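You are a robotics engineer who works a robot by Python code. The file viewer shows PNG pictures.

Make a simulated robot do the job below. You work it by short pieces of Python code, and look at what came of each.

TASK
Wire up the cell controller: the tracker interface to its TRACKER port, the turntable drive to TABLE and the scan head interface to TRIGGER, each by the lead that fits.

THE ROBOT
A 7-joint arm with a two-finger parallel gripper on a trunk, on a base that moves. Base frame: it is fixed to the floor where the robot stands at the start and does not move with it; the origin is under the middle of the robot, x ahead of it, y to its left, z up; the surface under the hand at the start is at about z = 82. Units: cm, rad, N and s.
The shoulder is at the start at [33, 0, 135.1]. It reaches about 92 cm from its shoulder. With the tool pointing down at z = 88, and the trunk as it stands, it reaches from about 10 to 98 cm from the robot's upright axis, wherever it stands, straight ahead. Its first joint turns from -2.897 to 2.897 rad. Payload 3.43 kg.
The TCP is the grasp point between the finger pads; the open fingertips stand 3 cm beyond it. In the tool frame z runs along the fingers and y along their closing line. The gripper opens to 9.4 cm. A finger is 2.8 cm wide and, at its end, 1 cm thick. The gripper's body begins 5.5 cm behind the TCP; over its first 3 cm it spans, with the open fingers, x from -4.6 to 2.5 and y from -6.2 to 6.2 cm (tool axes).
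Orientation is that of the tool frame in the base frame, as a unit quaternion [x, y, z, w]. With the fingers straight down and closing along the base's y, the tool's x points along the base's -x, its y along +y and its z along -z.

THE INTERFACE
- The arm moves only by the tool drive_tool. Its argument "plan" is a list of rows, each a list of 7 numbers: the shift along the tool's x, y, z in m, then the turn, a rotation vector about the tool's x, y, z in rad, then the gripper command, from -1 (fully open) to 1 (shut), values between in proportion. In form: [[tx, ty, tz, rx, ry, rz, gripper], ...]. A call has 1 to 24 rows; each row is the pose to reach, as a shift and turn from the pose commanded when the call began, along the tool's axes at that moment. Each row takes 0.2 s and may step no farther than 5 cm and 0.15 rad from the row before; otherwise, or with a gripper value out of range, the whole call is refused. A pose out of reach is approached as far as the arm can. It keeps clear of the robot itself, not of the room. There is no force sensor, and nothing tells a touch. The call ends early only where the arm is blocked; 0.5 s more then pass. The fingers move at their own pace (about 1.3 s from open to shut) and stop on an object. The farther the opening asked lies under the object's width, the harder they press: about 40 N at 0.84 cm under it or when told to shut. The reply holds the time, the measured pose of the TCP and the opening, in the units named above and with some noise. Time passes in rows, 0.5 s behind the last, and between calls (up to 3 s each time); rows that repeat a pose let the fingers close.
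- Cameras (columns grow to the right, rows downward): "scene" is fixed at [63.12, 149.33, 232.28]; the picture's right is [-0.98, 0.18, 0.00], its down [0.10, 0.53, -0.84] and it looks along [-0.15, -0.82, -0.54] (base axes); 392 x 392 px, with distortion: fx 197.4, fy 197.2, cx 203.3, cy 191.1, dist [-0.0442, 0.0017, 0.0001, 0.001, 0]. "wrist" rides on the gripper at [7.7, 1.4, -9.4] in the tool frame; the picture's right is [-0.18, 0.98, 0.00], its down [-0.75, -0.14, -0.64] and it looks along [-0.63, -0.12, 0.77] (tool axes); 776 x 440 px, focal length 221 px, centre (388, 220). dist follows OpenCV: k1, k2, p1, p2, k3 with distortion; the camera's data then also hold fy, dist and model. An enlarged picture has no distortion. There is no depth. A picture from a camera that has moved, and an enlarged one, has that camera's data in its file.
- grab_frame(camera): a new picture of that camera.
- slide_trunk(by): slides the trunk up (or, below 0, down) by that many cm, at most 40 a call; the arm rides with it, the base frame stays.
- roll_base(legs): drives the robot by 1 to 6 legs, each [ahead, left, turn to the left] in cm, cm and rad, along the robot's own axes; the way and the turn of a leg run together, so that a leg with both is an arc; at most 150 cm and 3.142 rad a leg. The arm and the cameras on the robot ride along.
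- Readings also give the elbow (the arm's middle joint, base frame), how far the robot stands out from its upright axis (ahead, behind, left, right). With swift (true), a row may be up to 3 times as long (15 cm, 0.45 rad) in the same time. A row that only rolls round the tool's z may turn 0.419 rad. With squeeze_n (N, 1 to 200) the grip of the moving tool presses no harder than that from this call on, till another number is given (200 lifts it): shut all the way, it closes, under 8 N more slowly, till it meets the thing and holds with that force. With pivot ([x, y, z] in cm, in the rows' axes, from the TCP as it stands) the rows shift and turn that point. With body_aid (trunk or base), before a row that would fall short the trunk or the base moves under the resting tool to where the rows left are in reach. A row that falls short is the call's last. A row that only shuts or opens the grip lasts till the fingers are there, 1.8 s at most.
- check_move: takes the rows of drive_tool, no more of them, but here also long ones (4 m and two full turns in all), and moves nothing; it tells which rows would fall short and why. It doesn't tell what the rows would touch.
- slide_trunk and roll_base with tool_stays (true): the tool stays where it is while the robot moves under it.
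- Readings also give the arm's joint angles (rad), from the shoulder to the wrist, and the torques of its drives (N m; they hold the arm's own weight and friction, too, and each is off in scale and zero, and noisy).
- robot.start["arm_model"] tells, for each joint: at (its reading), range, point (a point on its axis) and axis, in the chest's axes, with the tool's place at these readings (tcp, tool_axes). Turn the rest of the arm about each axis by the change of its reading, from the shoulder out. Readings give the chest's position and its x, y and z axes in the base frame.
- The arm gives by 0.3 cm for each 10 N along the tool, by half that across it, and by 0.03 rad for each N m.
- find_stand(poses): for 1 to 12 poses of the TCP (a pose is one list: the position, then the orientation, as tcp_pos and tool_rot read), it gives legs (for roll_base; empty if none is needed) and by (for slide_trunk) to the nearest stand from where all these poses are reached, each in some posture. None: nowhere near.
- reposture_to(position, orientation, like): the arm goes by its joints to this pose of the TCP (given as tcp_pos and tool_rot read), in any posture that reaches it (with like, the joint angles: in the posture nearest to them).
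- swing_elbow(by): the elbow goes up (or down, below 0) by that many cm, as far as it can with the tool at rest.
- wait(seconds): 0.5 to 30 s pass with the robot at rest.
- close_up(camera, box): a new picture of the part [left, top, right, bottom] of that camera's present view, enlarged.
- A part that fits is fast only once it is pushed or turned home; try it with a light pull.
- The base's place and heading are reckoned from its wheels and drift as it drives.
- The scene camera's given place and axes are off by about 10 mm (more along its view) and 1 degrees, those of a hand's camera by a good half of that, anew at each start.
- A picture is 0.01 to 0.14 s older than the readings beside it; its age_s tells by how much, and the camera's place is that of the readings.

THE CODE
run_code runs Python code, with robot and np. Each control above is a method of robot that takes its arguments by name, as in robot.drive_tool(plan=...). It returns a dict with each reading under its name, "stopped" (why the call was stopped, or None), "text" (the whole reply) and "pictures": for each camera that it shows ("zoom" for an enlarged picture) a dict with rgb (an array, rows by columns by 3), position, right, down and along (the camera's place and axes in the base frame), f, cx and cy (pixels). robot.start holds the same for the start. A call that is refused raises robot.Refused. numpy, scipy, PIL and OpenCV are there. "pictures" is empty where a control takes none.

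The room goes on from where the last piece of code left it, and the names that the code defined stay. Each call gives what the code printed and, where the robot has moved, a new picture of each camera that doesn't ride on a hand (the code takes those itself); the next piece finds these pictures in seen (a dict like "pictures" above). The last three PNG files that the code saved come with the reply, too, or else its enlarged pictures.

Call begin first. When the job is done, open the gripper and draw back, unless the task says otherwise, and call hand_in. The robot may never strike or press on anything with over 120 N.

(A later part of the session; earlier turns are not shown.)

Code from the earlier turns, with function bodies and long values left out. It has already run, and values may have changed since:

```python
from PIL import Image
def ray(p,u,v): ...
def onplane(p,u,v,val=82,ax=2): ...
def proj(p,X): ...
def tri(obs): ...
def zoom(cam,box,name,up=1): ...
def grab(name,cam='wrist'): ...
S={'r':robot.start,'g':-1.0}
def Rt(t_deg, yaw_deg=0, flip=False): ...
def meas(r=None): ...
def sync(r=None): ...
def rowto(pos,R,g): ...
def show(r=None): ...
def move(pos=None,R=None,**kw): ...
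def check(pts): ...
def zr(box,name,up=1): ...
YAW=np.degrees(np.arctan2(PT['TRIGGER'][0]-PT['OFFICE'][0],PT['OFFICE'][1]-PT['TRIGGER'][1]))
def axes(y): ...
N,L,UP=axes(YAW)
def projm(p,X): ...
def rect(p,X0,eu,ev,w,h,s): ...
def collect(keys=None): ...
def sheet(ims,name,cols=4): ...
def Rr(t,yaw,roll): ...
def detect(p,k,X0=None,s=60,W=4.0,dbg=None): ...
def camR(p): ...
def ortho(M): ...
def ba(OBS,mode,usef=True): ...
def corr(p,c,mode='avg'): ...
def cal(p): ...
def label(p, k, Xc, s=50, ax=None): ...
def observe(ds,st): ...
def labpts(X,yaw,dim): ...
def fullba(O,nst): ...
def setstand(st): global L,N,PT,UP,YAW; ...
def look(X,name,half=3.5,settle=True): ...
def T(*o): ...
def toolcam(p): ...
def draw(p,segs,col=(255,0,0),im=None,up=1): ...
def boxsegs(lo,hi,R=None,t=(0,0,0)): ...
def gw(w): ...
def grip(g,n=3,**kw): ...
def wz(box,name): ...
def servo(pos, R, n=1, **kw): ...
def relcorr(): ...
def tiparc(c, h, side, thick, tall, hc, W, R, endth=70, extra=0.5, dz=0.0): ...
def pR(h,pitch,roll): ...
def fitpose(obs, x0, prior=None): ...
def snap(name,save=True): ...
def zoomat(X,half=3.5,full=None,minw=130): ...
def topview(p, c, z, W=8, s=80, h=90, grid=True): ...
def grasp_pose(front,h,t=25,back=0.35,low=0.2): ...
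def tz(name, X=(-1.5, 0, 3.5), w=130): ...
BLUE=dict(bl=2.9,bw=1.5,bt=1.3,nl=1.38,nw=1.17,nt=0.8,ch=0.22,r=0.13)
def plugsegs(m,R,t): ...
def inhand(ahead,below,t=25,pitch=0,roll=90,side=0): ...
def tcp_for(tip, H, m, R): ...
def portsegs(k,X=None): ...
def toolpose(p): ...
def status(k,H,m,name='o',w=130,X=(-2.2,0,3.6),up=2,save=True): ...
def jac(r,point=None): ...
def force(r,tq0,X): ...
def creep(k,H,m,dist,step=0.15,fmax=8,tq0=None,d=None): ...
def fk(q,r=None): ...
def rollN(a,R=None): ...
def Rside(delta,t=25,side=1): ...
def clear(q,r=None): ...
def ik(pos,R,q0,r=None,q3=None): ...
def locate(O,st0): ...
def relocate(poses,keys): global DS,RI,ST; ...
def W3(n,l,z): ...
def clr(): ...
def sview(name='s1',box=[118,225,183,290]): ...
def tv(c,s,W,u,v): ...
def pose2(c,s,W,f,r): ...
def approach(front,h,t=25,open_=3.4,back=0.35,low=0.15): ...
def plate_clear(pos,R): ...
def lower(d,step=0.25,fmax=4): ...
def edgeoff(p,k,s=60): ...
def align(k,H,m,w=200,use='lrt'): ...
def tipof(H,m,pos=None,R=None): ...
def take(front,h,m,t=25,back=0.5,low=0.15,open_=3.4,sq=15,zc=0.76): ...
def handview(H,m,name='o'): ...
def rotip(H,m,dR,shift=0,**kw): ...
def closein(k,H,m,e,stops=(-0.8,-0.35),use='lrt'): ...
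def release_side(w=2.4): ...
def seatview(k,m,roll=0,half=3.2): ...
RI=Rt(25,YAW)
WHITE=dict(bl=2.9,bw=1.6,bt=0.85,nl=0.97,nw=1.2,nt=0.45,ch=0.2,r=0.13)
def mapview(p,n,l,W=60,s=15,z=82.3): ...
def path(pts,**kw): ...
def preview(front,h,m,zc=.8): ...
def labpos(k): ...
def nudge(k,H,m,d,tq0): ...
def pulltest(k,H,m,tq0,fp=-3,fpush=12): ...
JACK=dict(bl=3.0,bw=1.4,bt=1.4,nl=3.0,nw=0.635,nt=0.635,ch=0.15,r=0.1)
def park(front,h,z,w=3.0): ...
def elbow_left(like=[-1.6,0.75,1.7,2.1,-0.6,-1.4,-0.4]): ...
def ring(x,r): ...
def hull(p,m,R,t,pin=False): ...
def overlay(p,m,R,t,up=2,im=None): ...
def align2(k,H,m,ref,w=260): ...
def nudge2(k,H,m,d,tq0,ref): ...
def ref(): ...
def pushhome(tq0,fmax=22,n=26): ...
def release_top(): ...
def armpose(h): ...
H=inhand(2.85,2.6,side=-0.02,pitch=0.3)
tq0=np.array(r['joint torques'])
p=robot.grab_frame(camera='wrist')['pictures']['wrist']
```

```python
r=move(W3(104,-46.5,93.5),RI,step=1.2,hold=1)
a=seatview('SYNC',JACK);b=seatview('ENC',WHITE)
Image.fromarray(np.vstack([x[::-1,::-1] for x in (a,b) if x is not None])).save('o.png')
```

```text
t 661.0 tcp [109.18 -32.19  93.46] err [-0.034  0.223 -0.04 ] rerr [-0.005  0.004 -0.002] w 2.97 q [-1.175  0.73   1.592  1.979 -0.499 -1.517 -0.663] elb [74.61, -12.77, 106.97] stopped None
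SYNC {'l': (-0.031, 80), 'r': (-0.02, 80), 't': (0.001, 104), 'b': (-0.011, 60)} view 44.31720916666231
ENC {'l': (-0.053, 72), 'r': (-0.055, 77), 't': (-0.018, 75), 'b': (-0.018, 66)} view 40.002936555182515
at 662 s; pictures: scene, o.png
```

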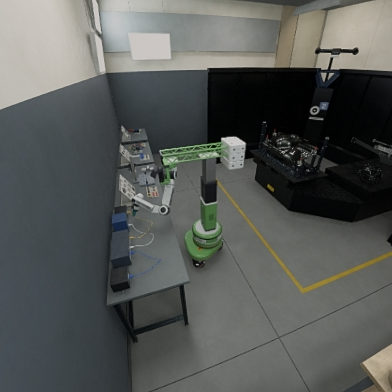

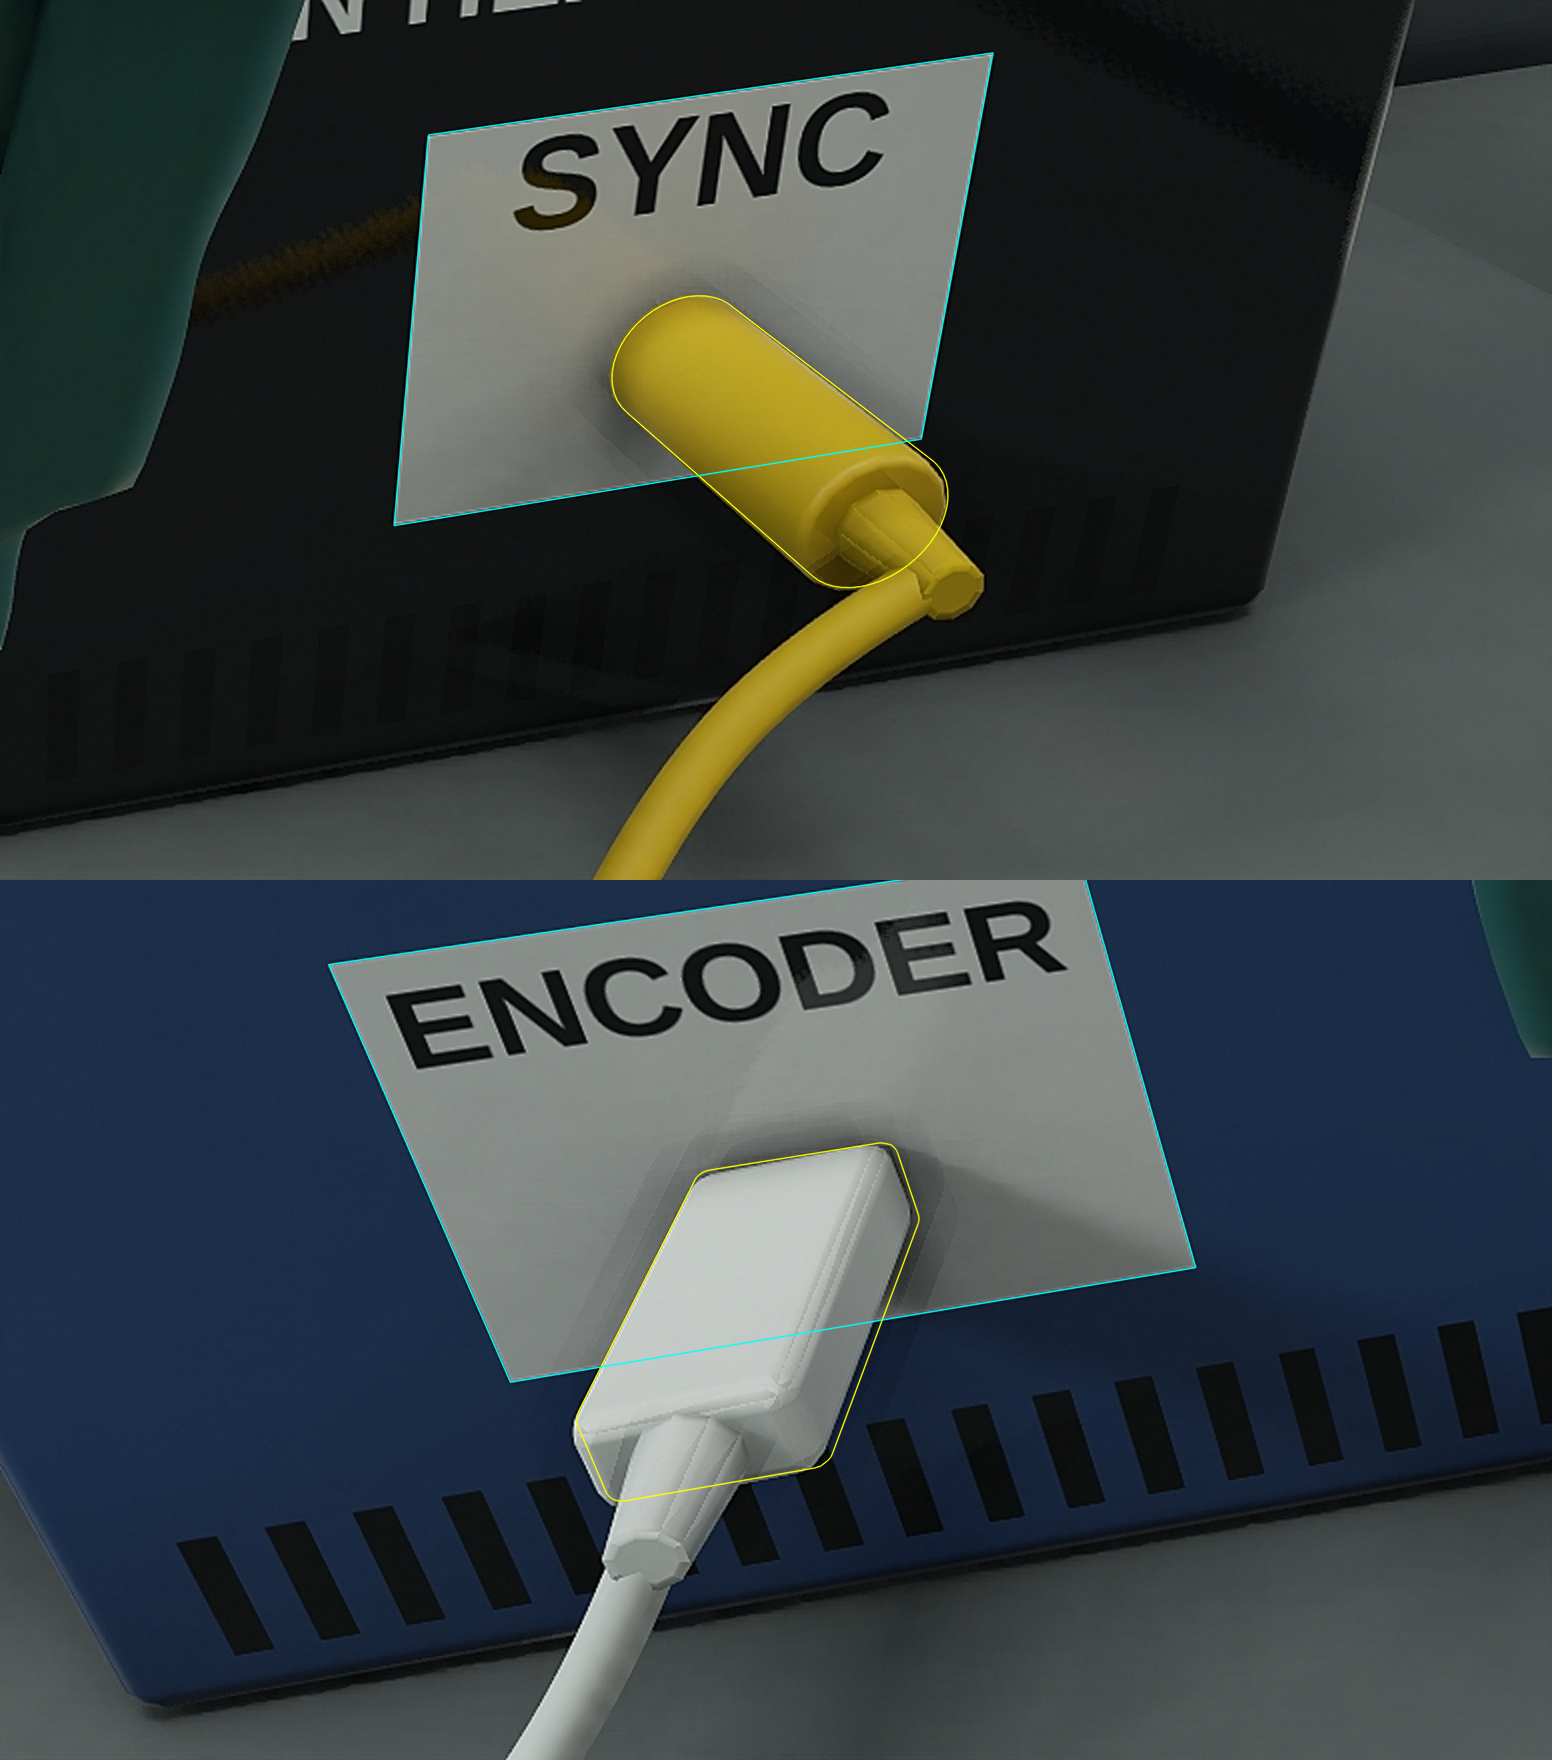

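```python
r=move(W3(101,-46.5,95),RI,step=1.2,hold=0)
r=move(W3(101,-25,95),RI,step=1.5,hold=1)
ims=[seatview('TRIGGER',JACK),seatview('TABLE',WHITE),seatview('TRACKER',BLUE)]
Image.fromarray(np.vstack([x[::-1,::-1] for x in ims if x is not None])).resize((1100,1871)).save('o.png')
p=robot.grab_frame(camera='wrist')['pictures']['wrist']
Image.fromarray(p['rgb'][::-1,::-1]).resize((1552,880),Image.BICUBIC).save('w.png')
```

```text
t 663.0 tcp [106.09 -32.68  95.06] err [-0.15   0.128  0.06 ] rerr [0.004 0.    0.   ] w 2.97 q [-1.239  0.74   1.649  2.1   -0.492 -1.578 -0.707] elb [73.31, -11.91, 107.2] stopped None
t 666.4 tcp [103.49 -11.72  95.07] err [ 0.079 -0.225  0.07 ] rerr [ 0.002 -0.    -0.   ] w 2.97 q [-1.635  0.948  1.663  1.892 -0.836 -1.262 -0.264] elb [62.56, -5.73, 112.88] stopped None
TRIGGER {'l': (0.008, 80), 'r': (0.01, 80), 't': (-0.022, 72), 'b': (-0.015, 72)} view 38.66694355358153
TABLE {'l': (-0.014, 74), 'r': (-0.008, 79), 't': (0.001, 67), 'b': (0.008, 74)} view 50.51986323519341
TRACKER {'l': (-0.021, 62), 'r': (-0.018, 74), 't': (0.009, 73), 'b': (0.015, 66)} view 56.25282372504122
at 668 s; pictures: scene, o.png, w.png
```

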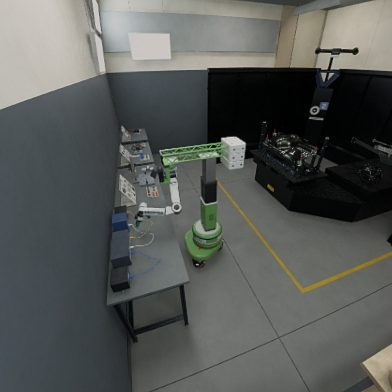

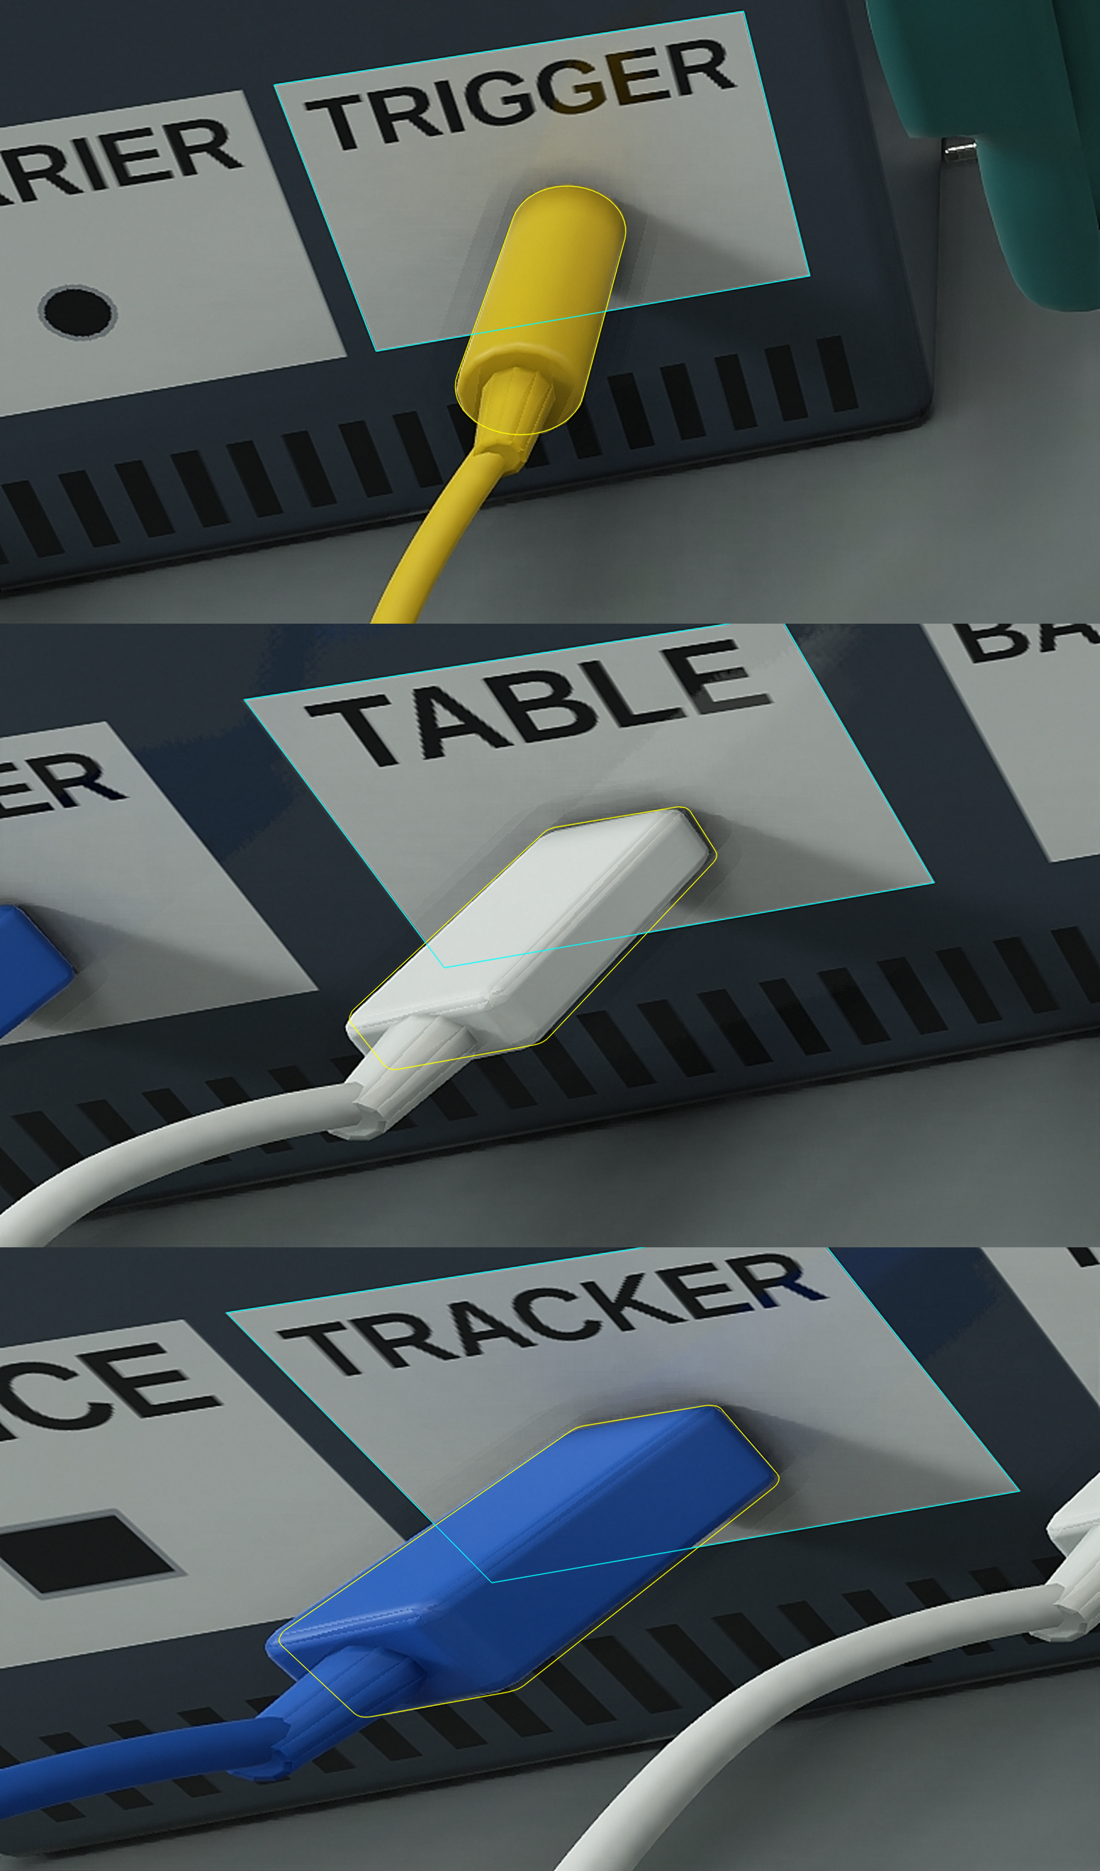

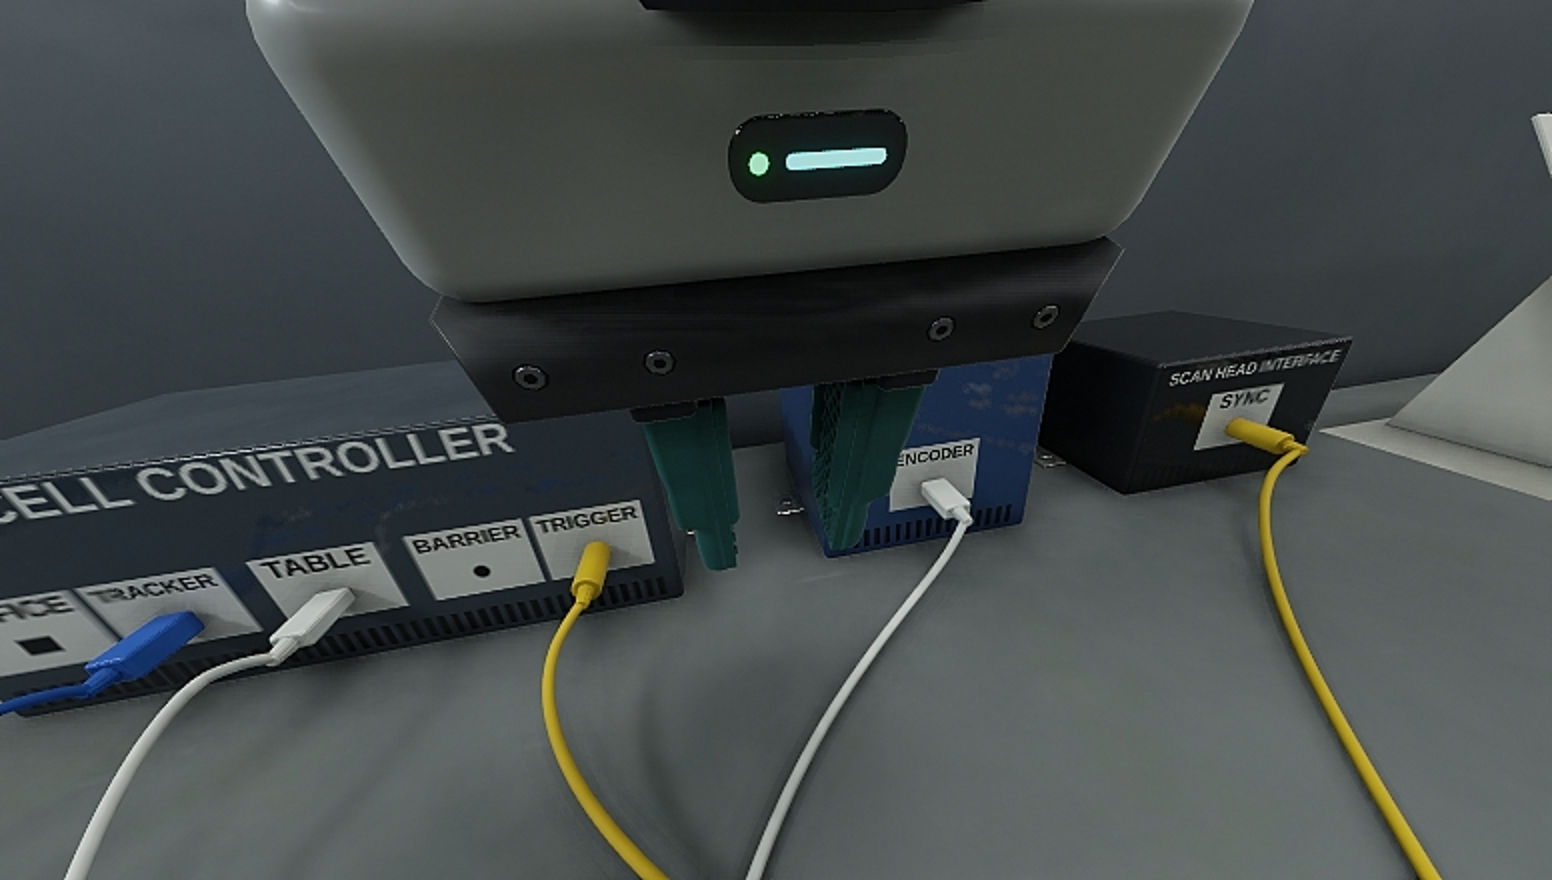

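```python
r=move(W3(95,-25,96),Rt(25,YAW+30),step=1.2,hold=1)
grip(-1.0,n=3,quiet=True)
a=seatview('DATA',BLUE)
if a is not None: Image.fromarray(a[::-1,::-1]).save('o.png')
r=robot.slide_trunk(by=14);print(r['text'])
p=robot.grab_frame(camera='wrist')['pictures']['wrist']
Image.fromarray(p['rgb'][::-1,::-1]).resize((1552,880),Image.BICUBIC).save('w.png')
sview(box=[95,195,195,295])
```

```text
t 669.7 tcp [ 97.58 -12.48  96.12] err [ 0.117 -0.196  0.12 ] rerr [ 0.001 -0.    -0.   ] w 2.97 q [-1.787  0.84   1.702  2.154 -0.559 -1.56  -0.794] elb [58.94, -8.61, 109.62] stopped None
DATA {'t': (-0.116, 99), 'b': (-0.155, 79)} view 65.09080473488974
t: 673.5
tcp_pos: [97.45, -12.4, 102.82]
tool_rot: [-0.314, 0.924, 0.07, 0.205]
width: 9.38
joint angles: [-1.791, 0.836, 1.702, 2.152, -0.555, -1.559, -0.789]
joint torques: [0.9, 7.69, -10.31, 7.07, -0.54, 0.38, 0.09]
elbow: [58.86, -8.6, 116.05]
out of reach, approached as far as the arm can: row 1
trunk travel left (down, up): [-61.0, 0.0]
robot x, y, heading: [31.64, -39.89, 0.127]
stands out: [73.5, 45.0, 35.4, 34.3]
chest position: [64.5, -35.6, 141.45]
chest axes: [[0.9918, 0.128, -0.0001], [-0.128, 0.9918, -0.0001], [0.0001, 0.0001, 1.0]]
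at 674 s; pictures: scene, o.png, w.png, s1.png
```

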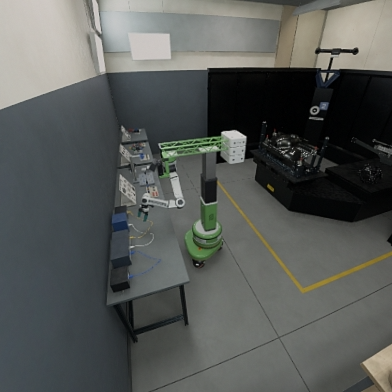

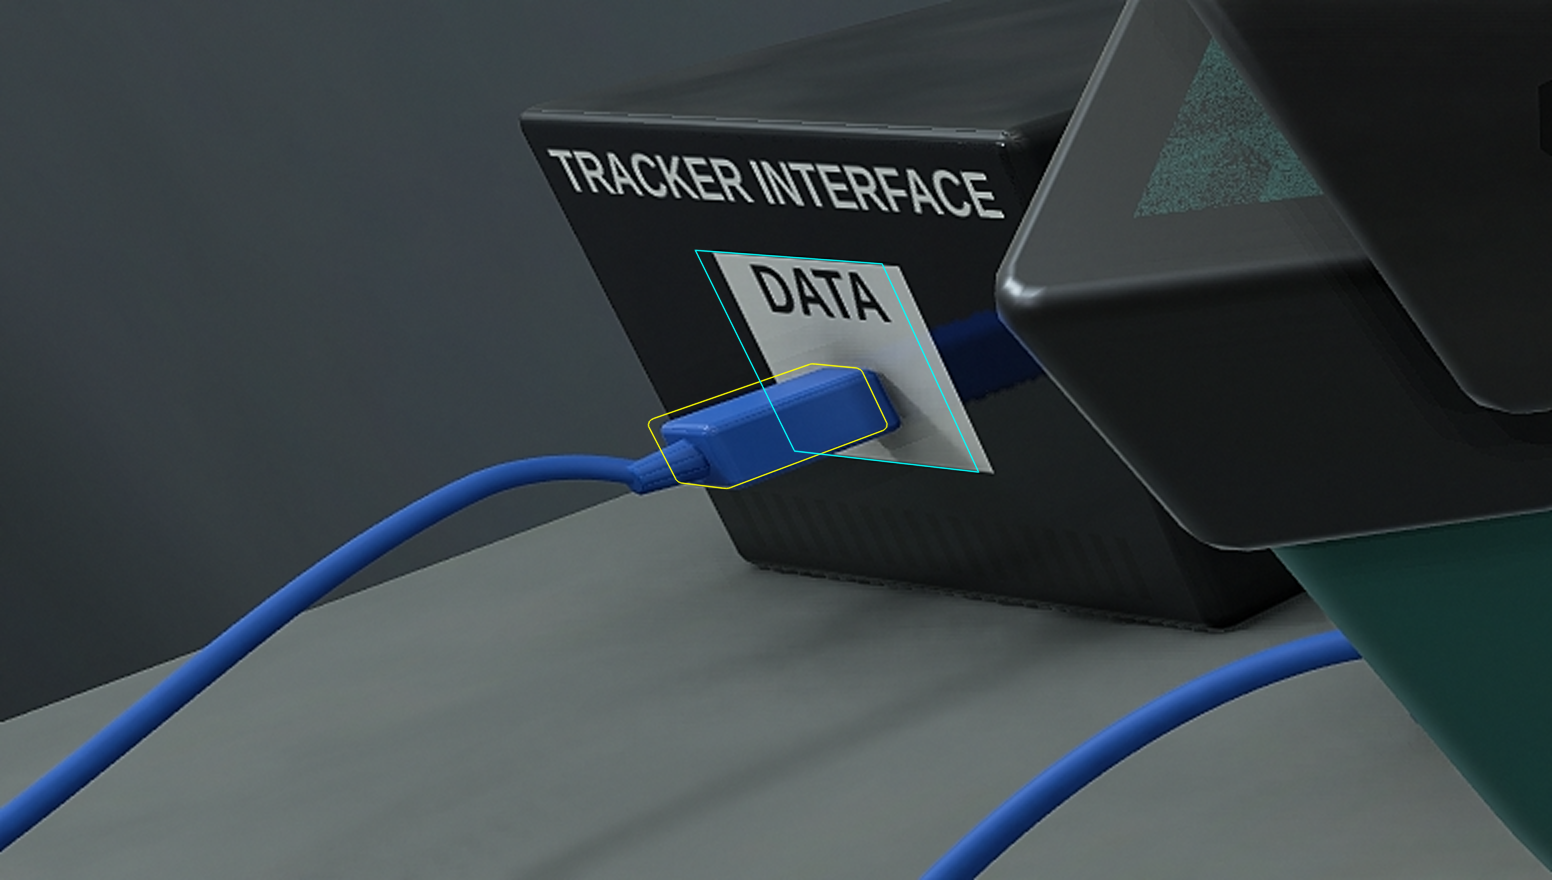

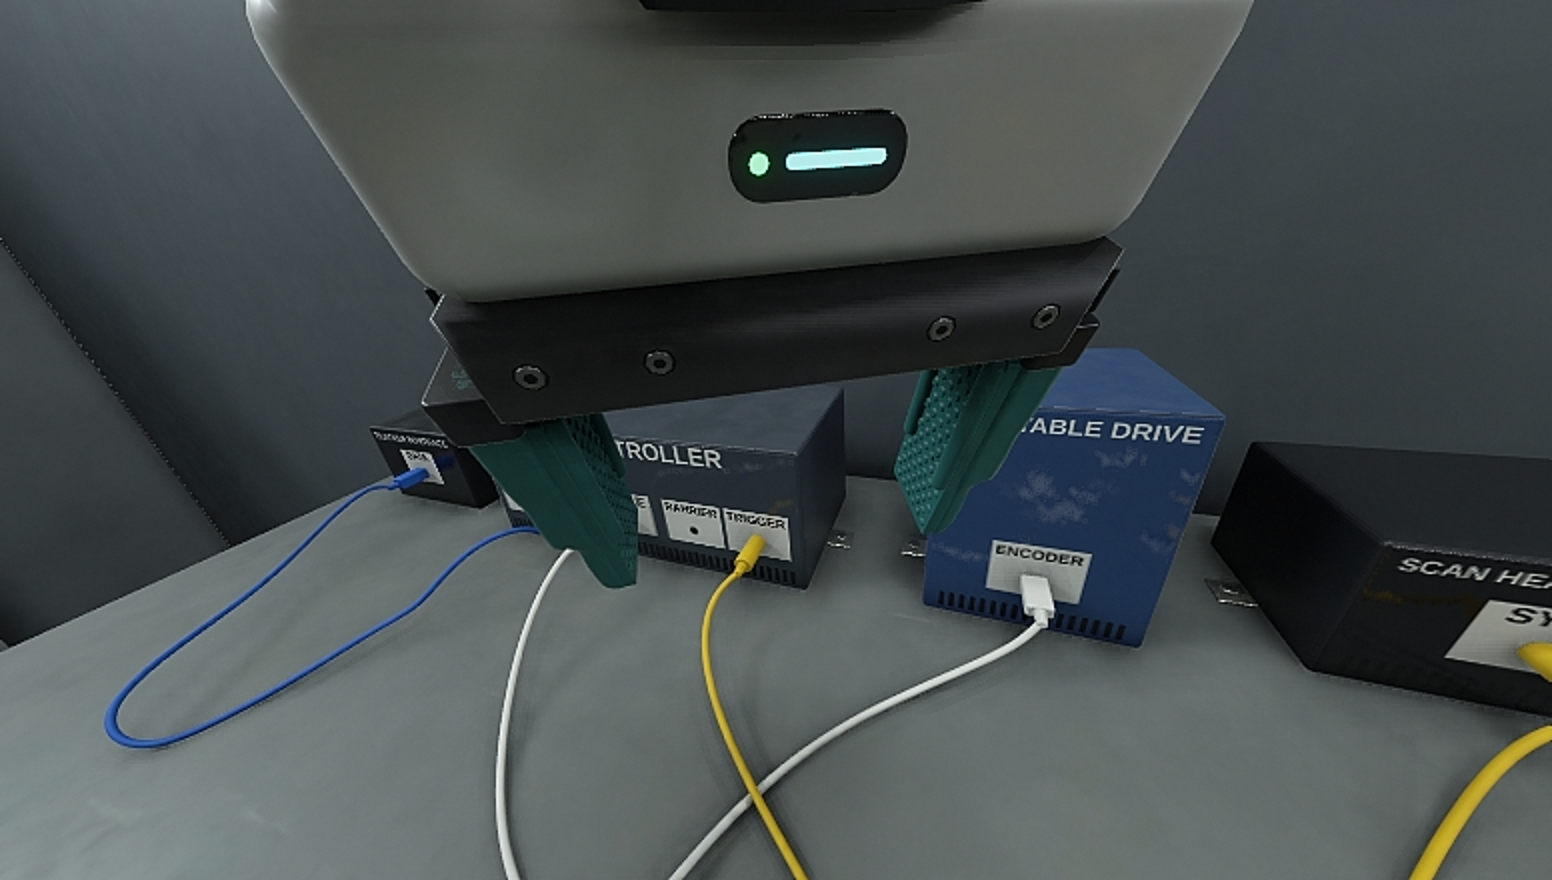

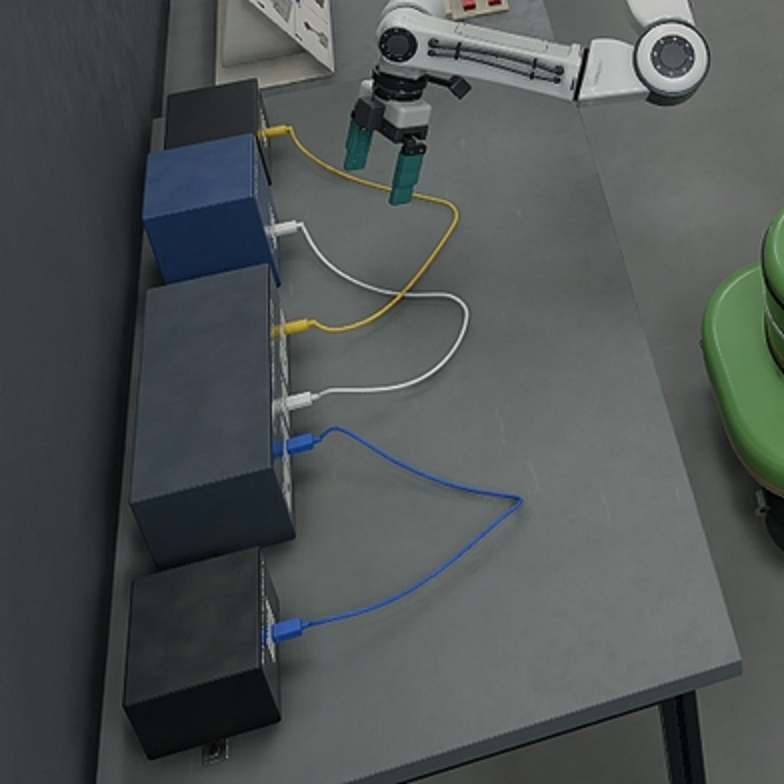

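```python
r=robot.roll_base(legs=[[-15,0,0]]);print(r['stopped'],r['tcp_pos'],r['width'])
robot.wait(seconds=2)
sview(box=[95,195,195,295])
```

```text
None [82.66, -14.45, 102.97] 9.38
at 677 s; pictures: scene, s1.png
```

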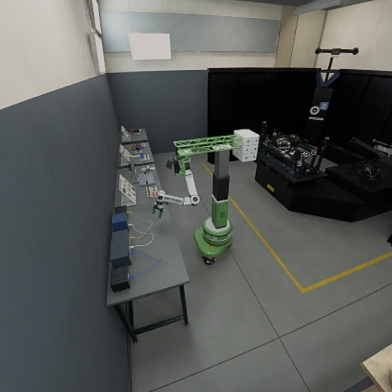

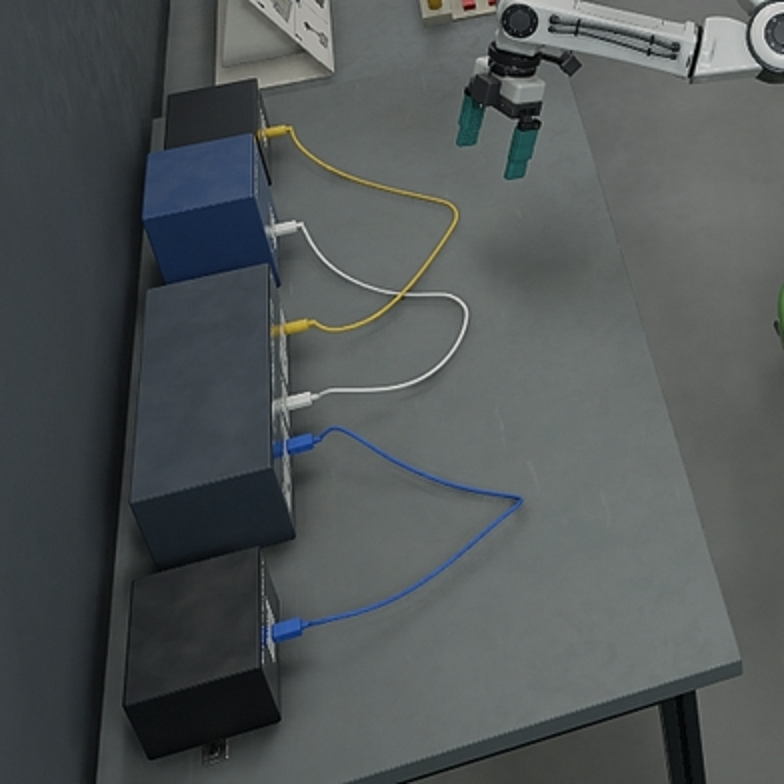

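Request:
hand_in()

```text
Handed in.
```

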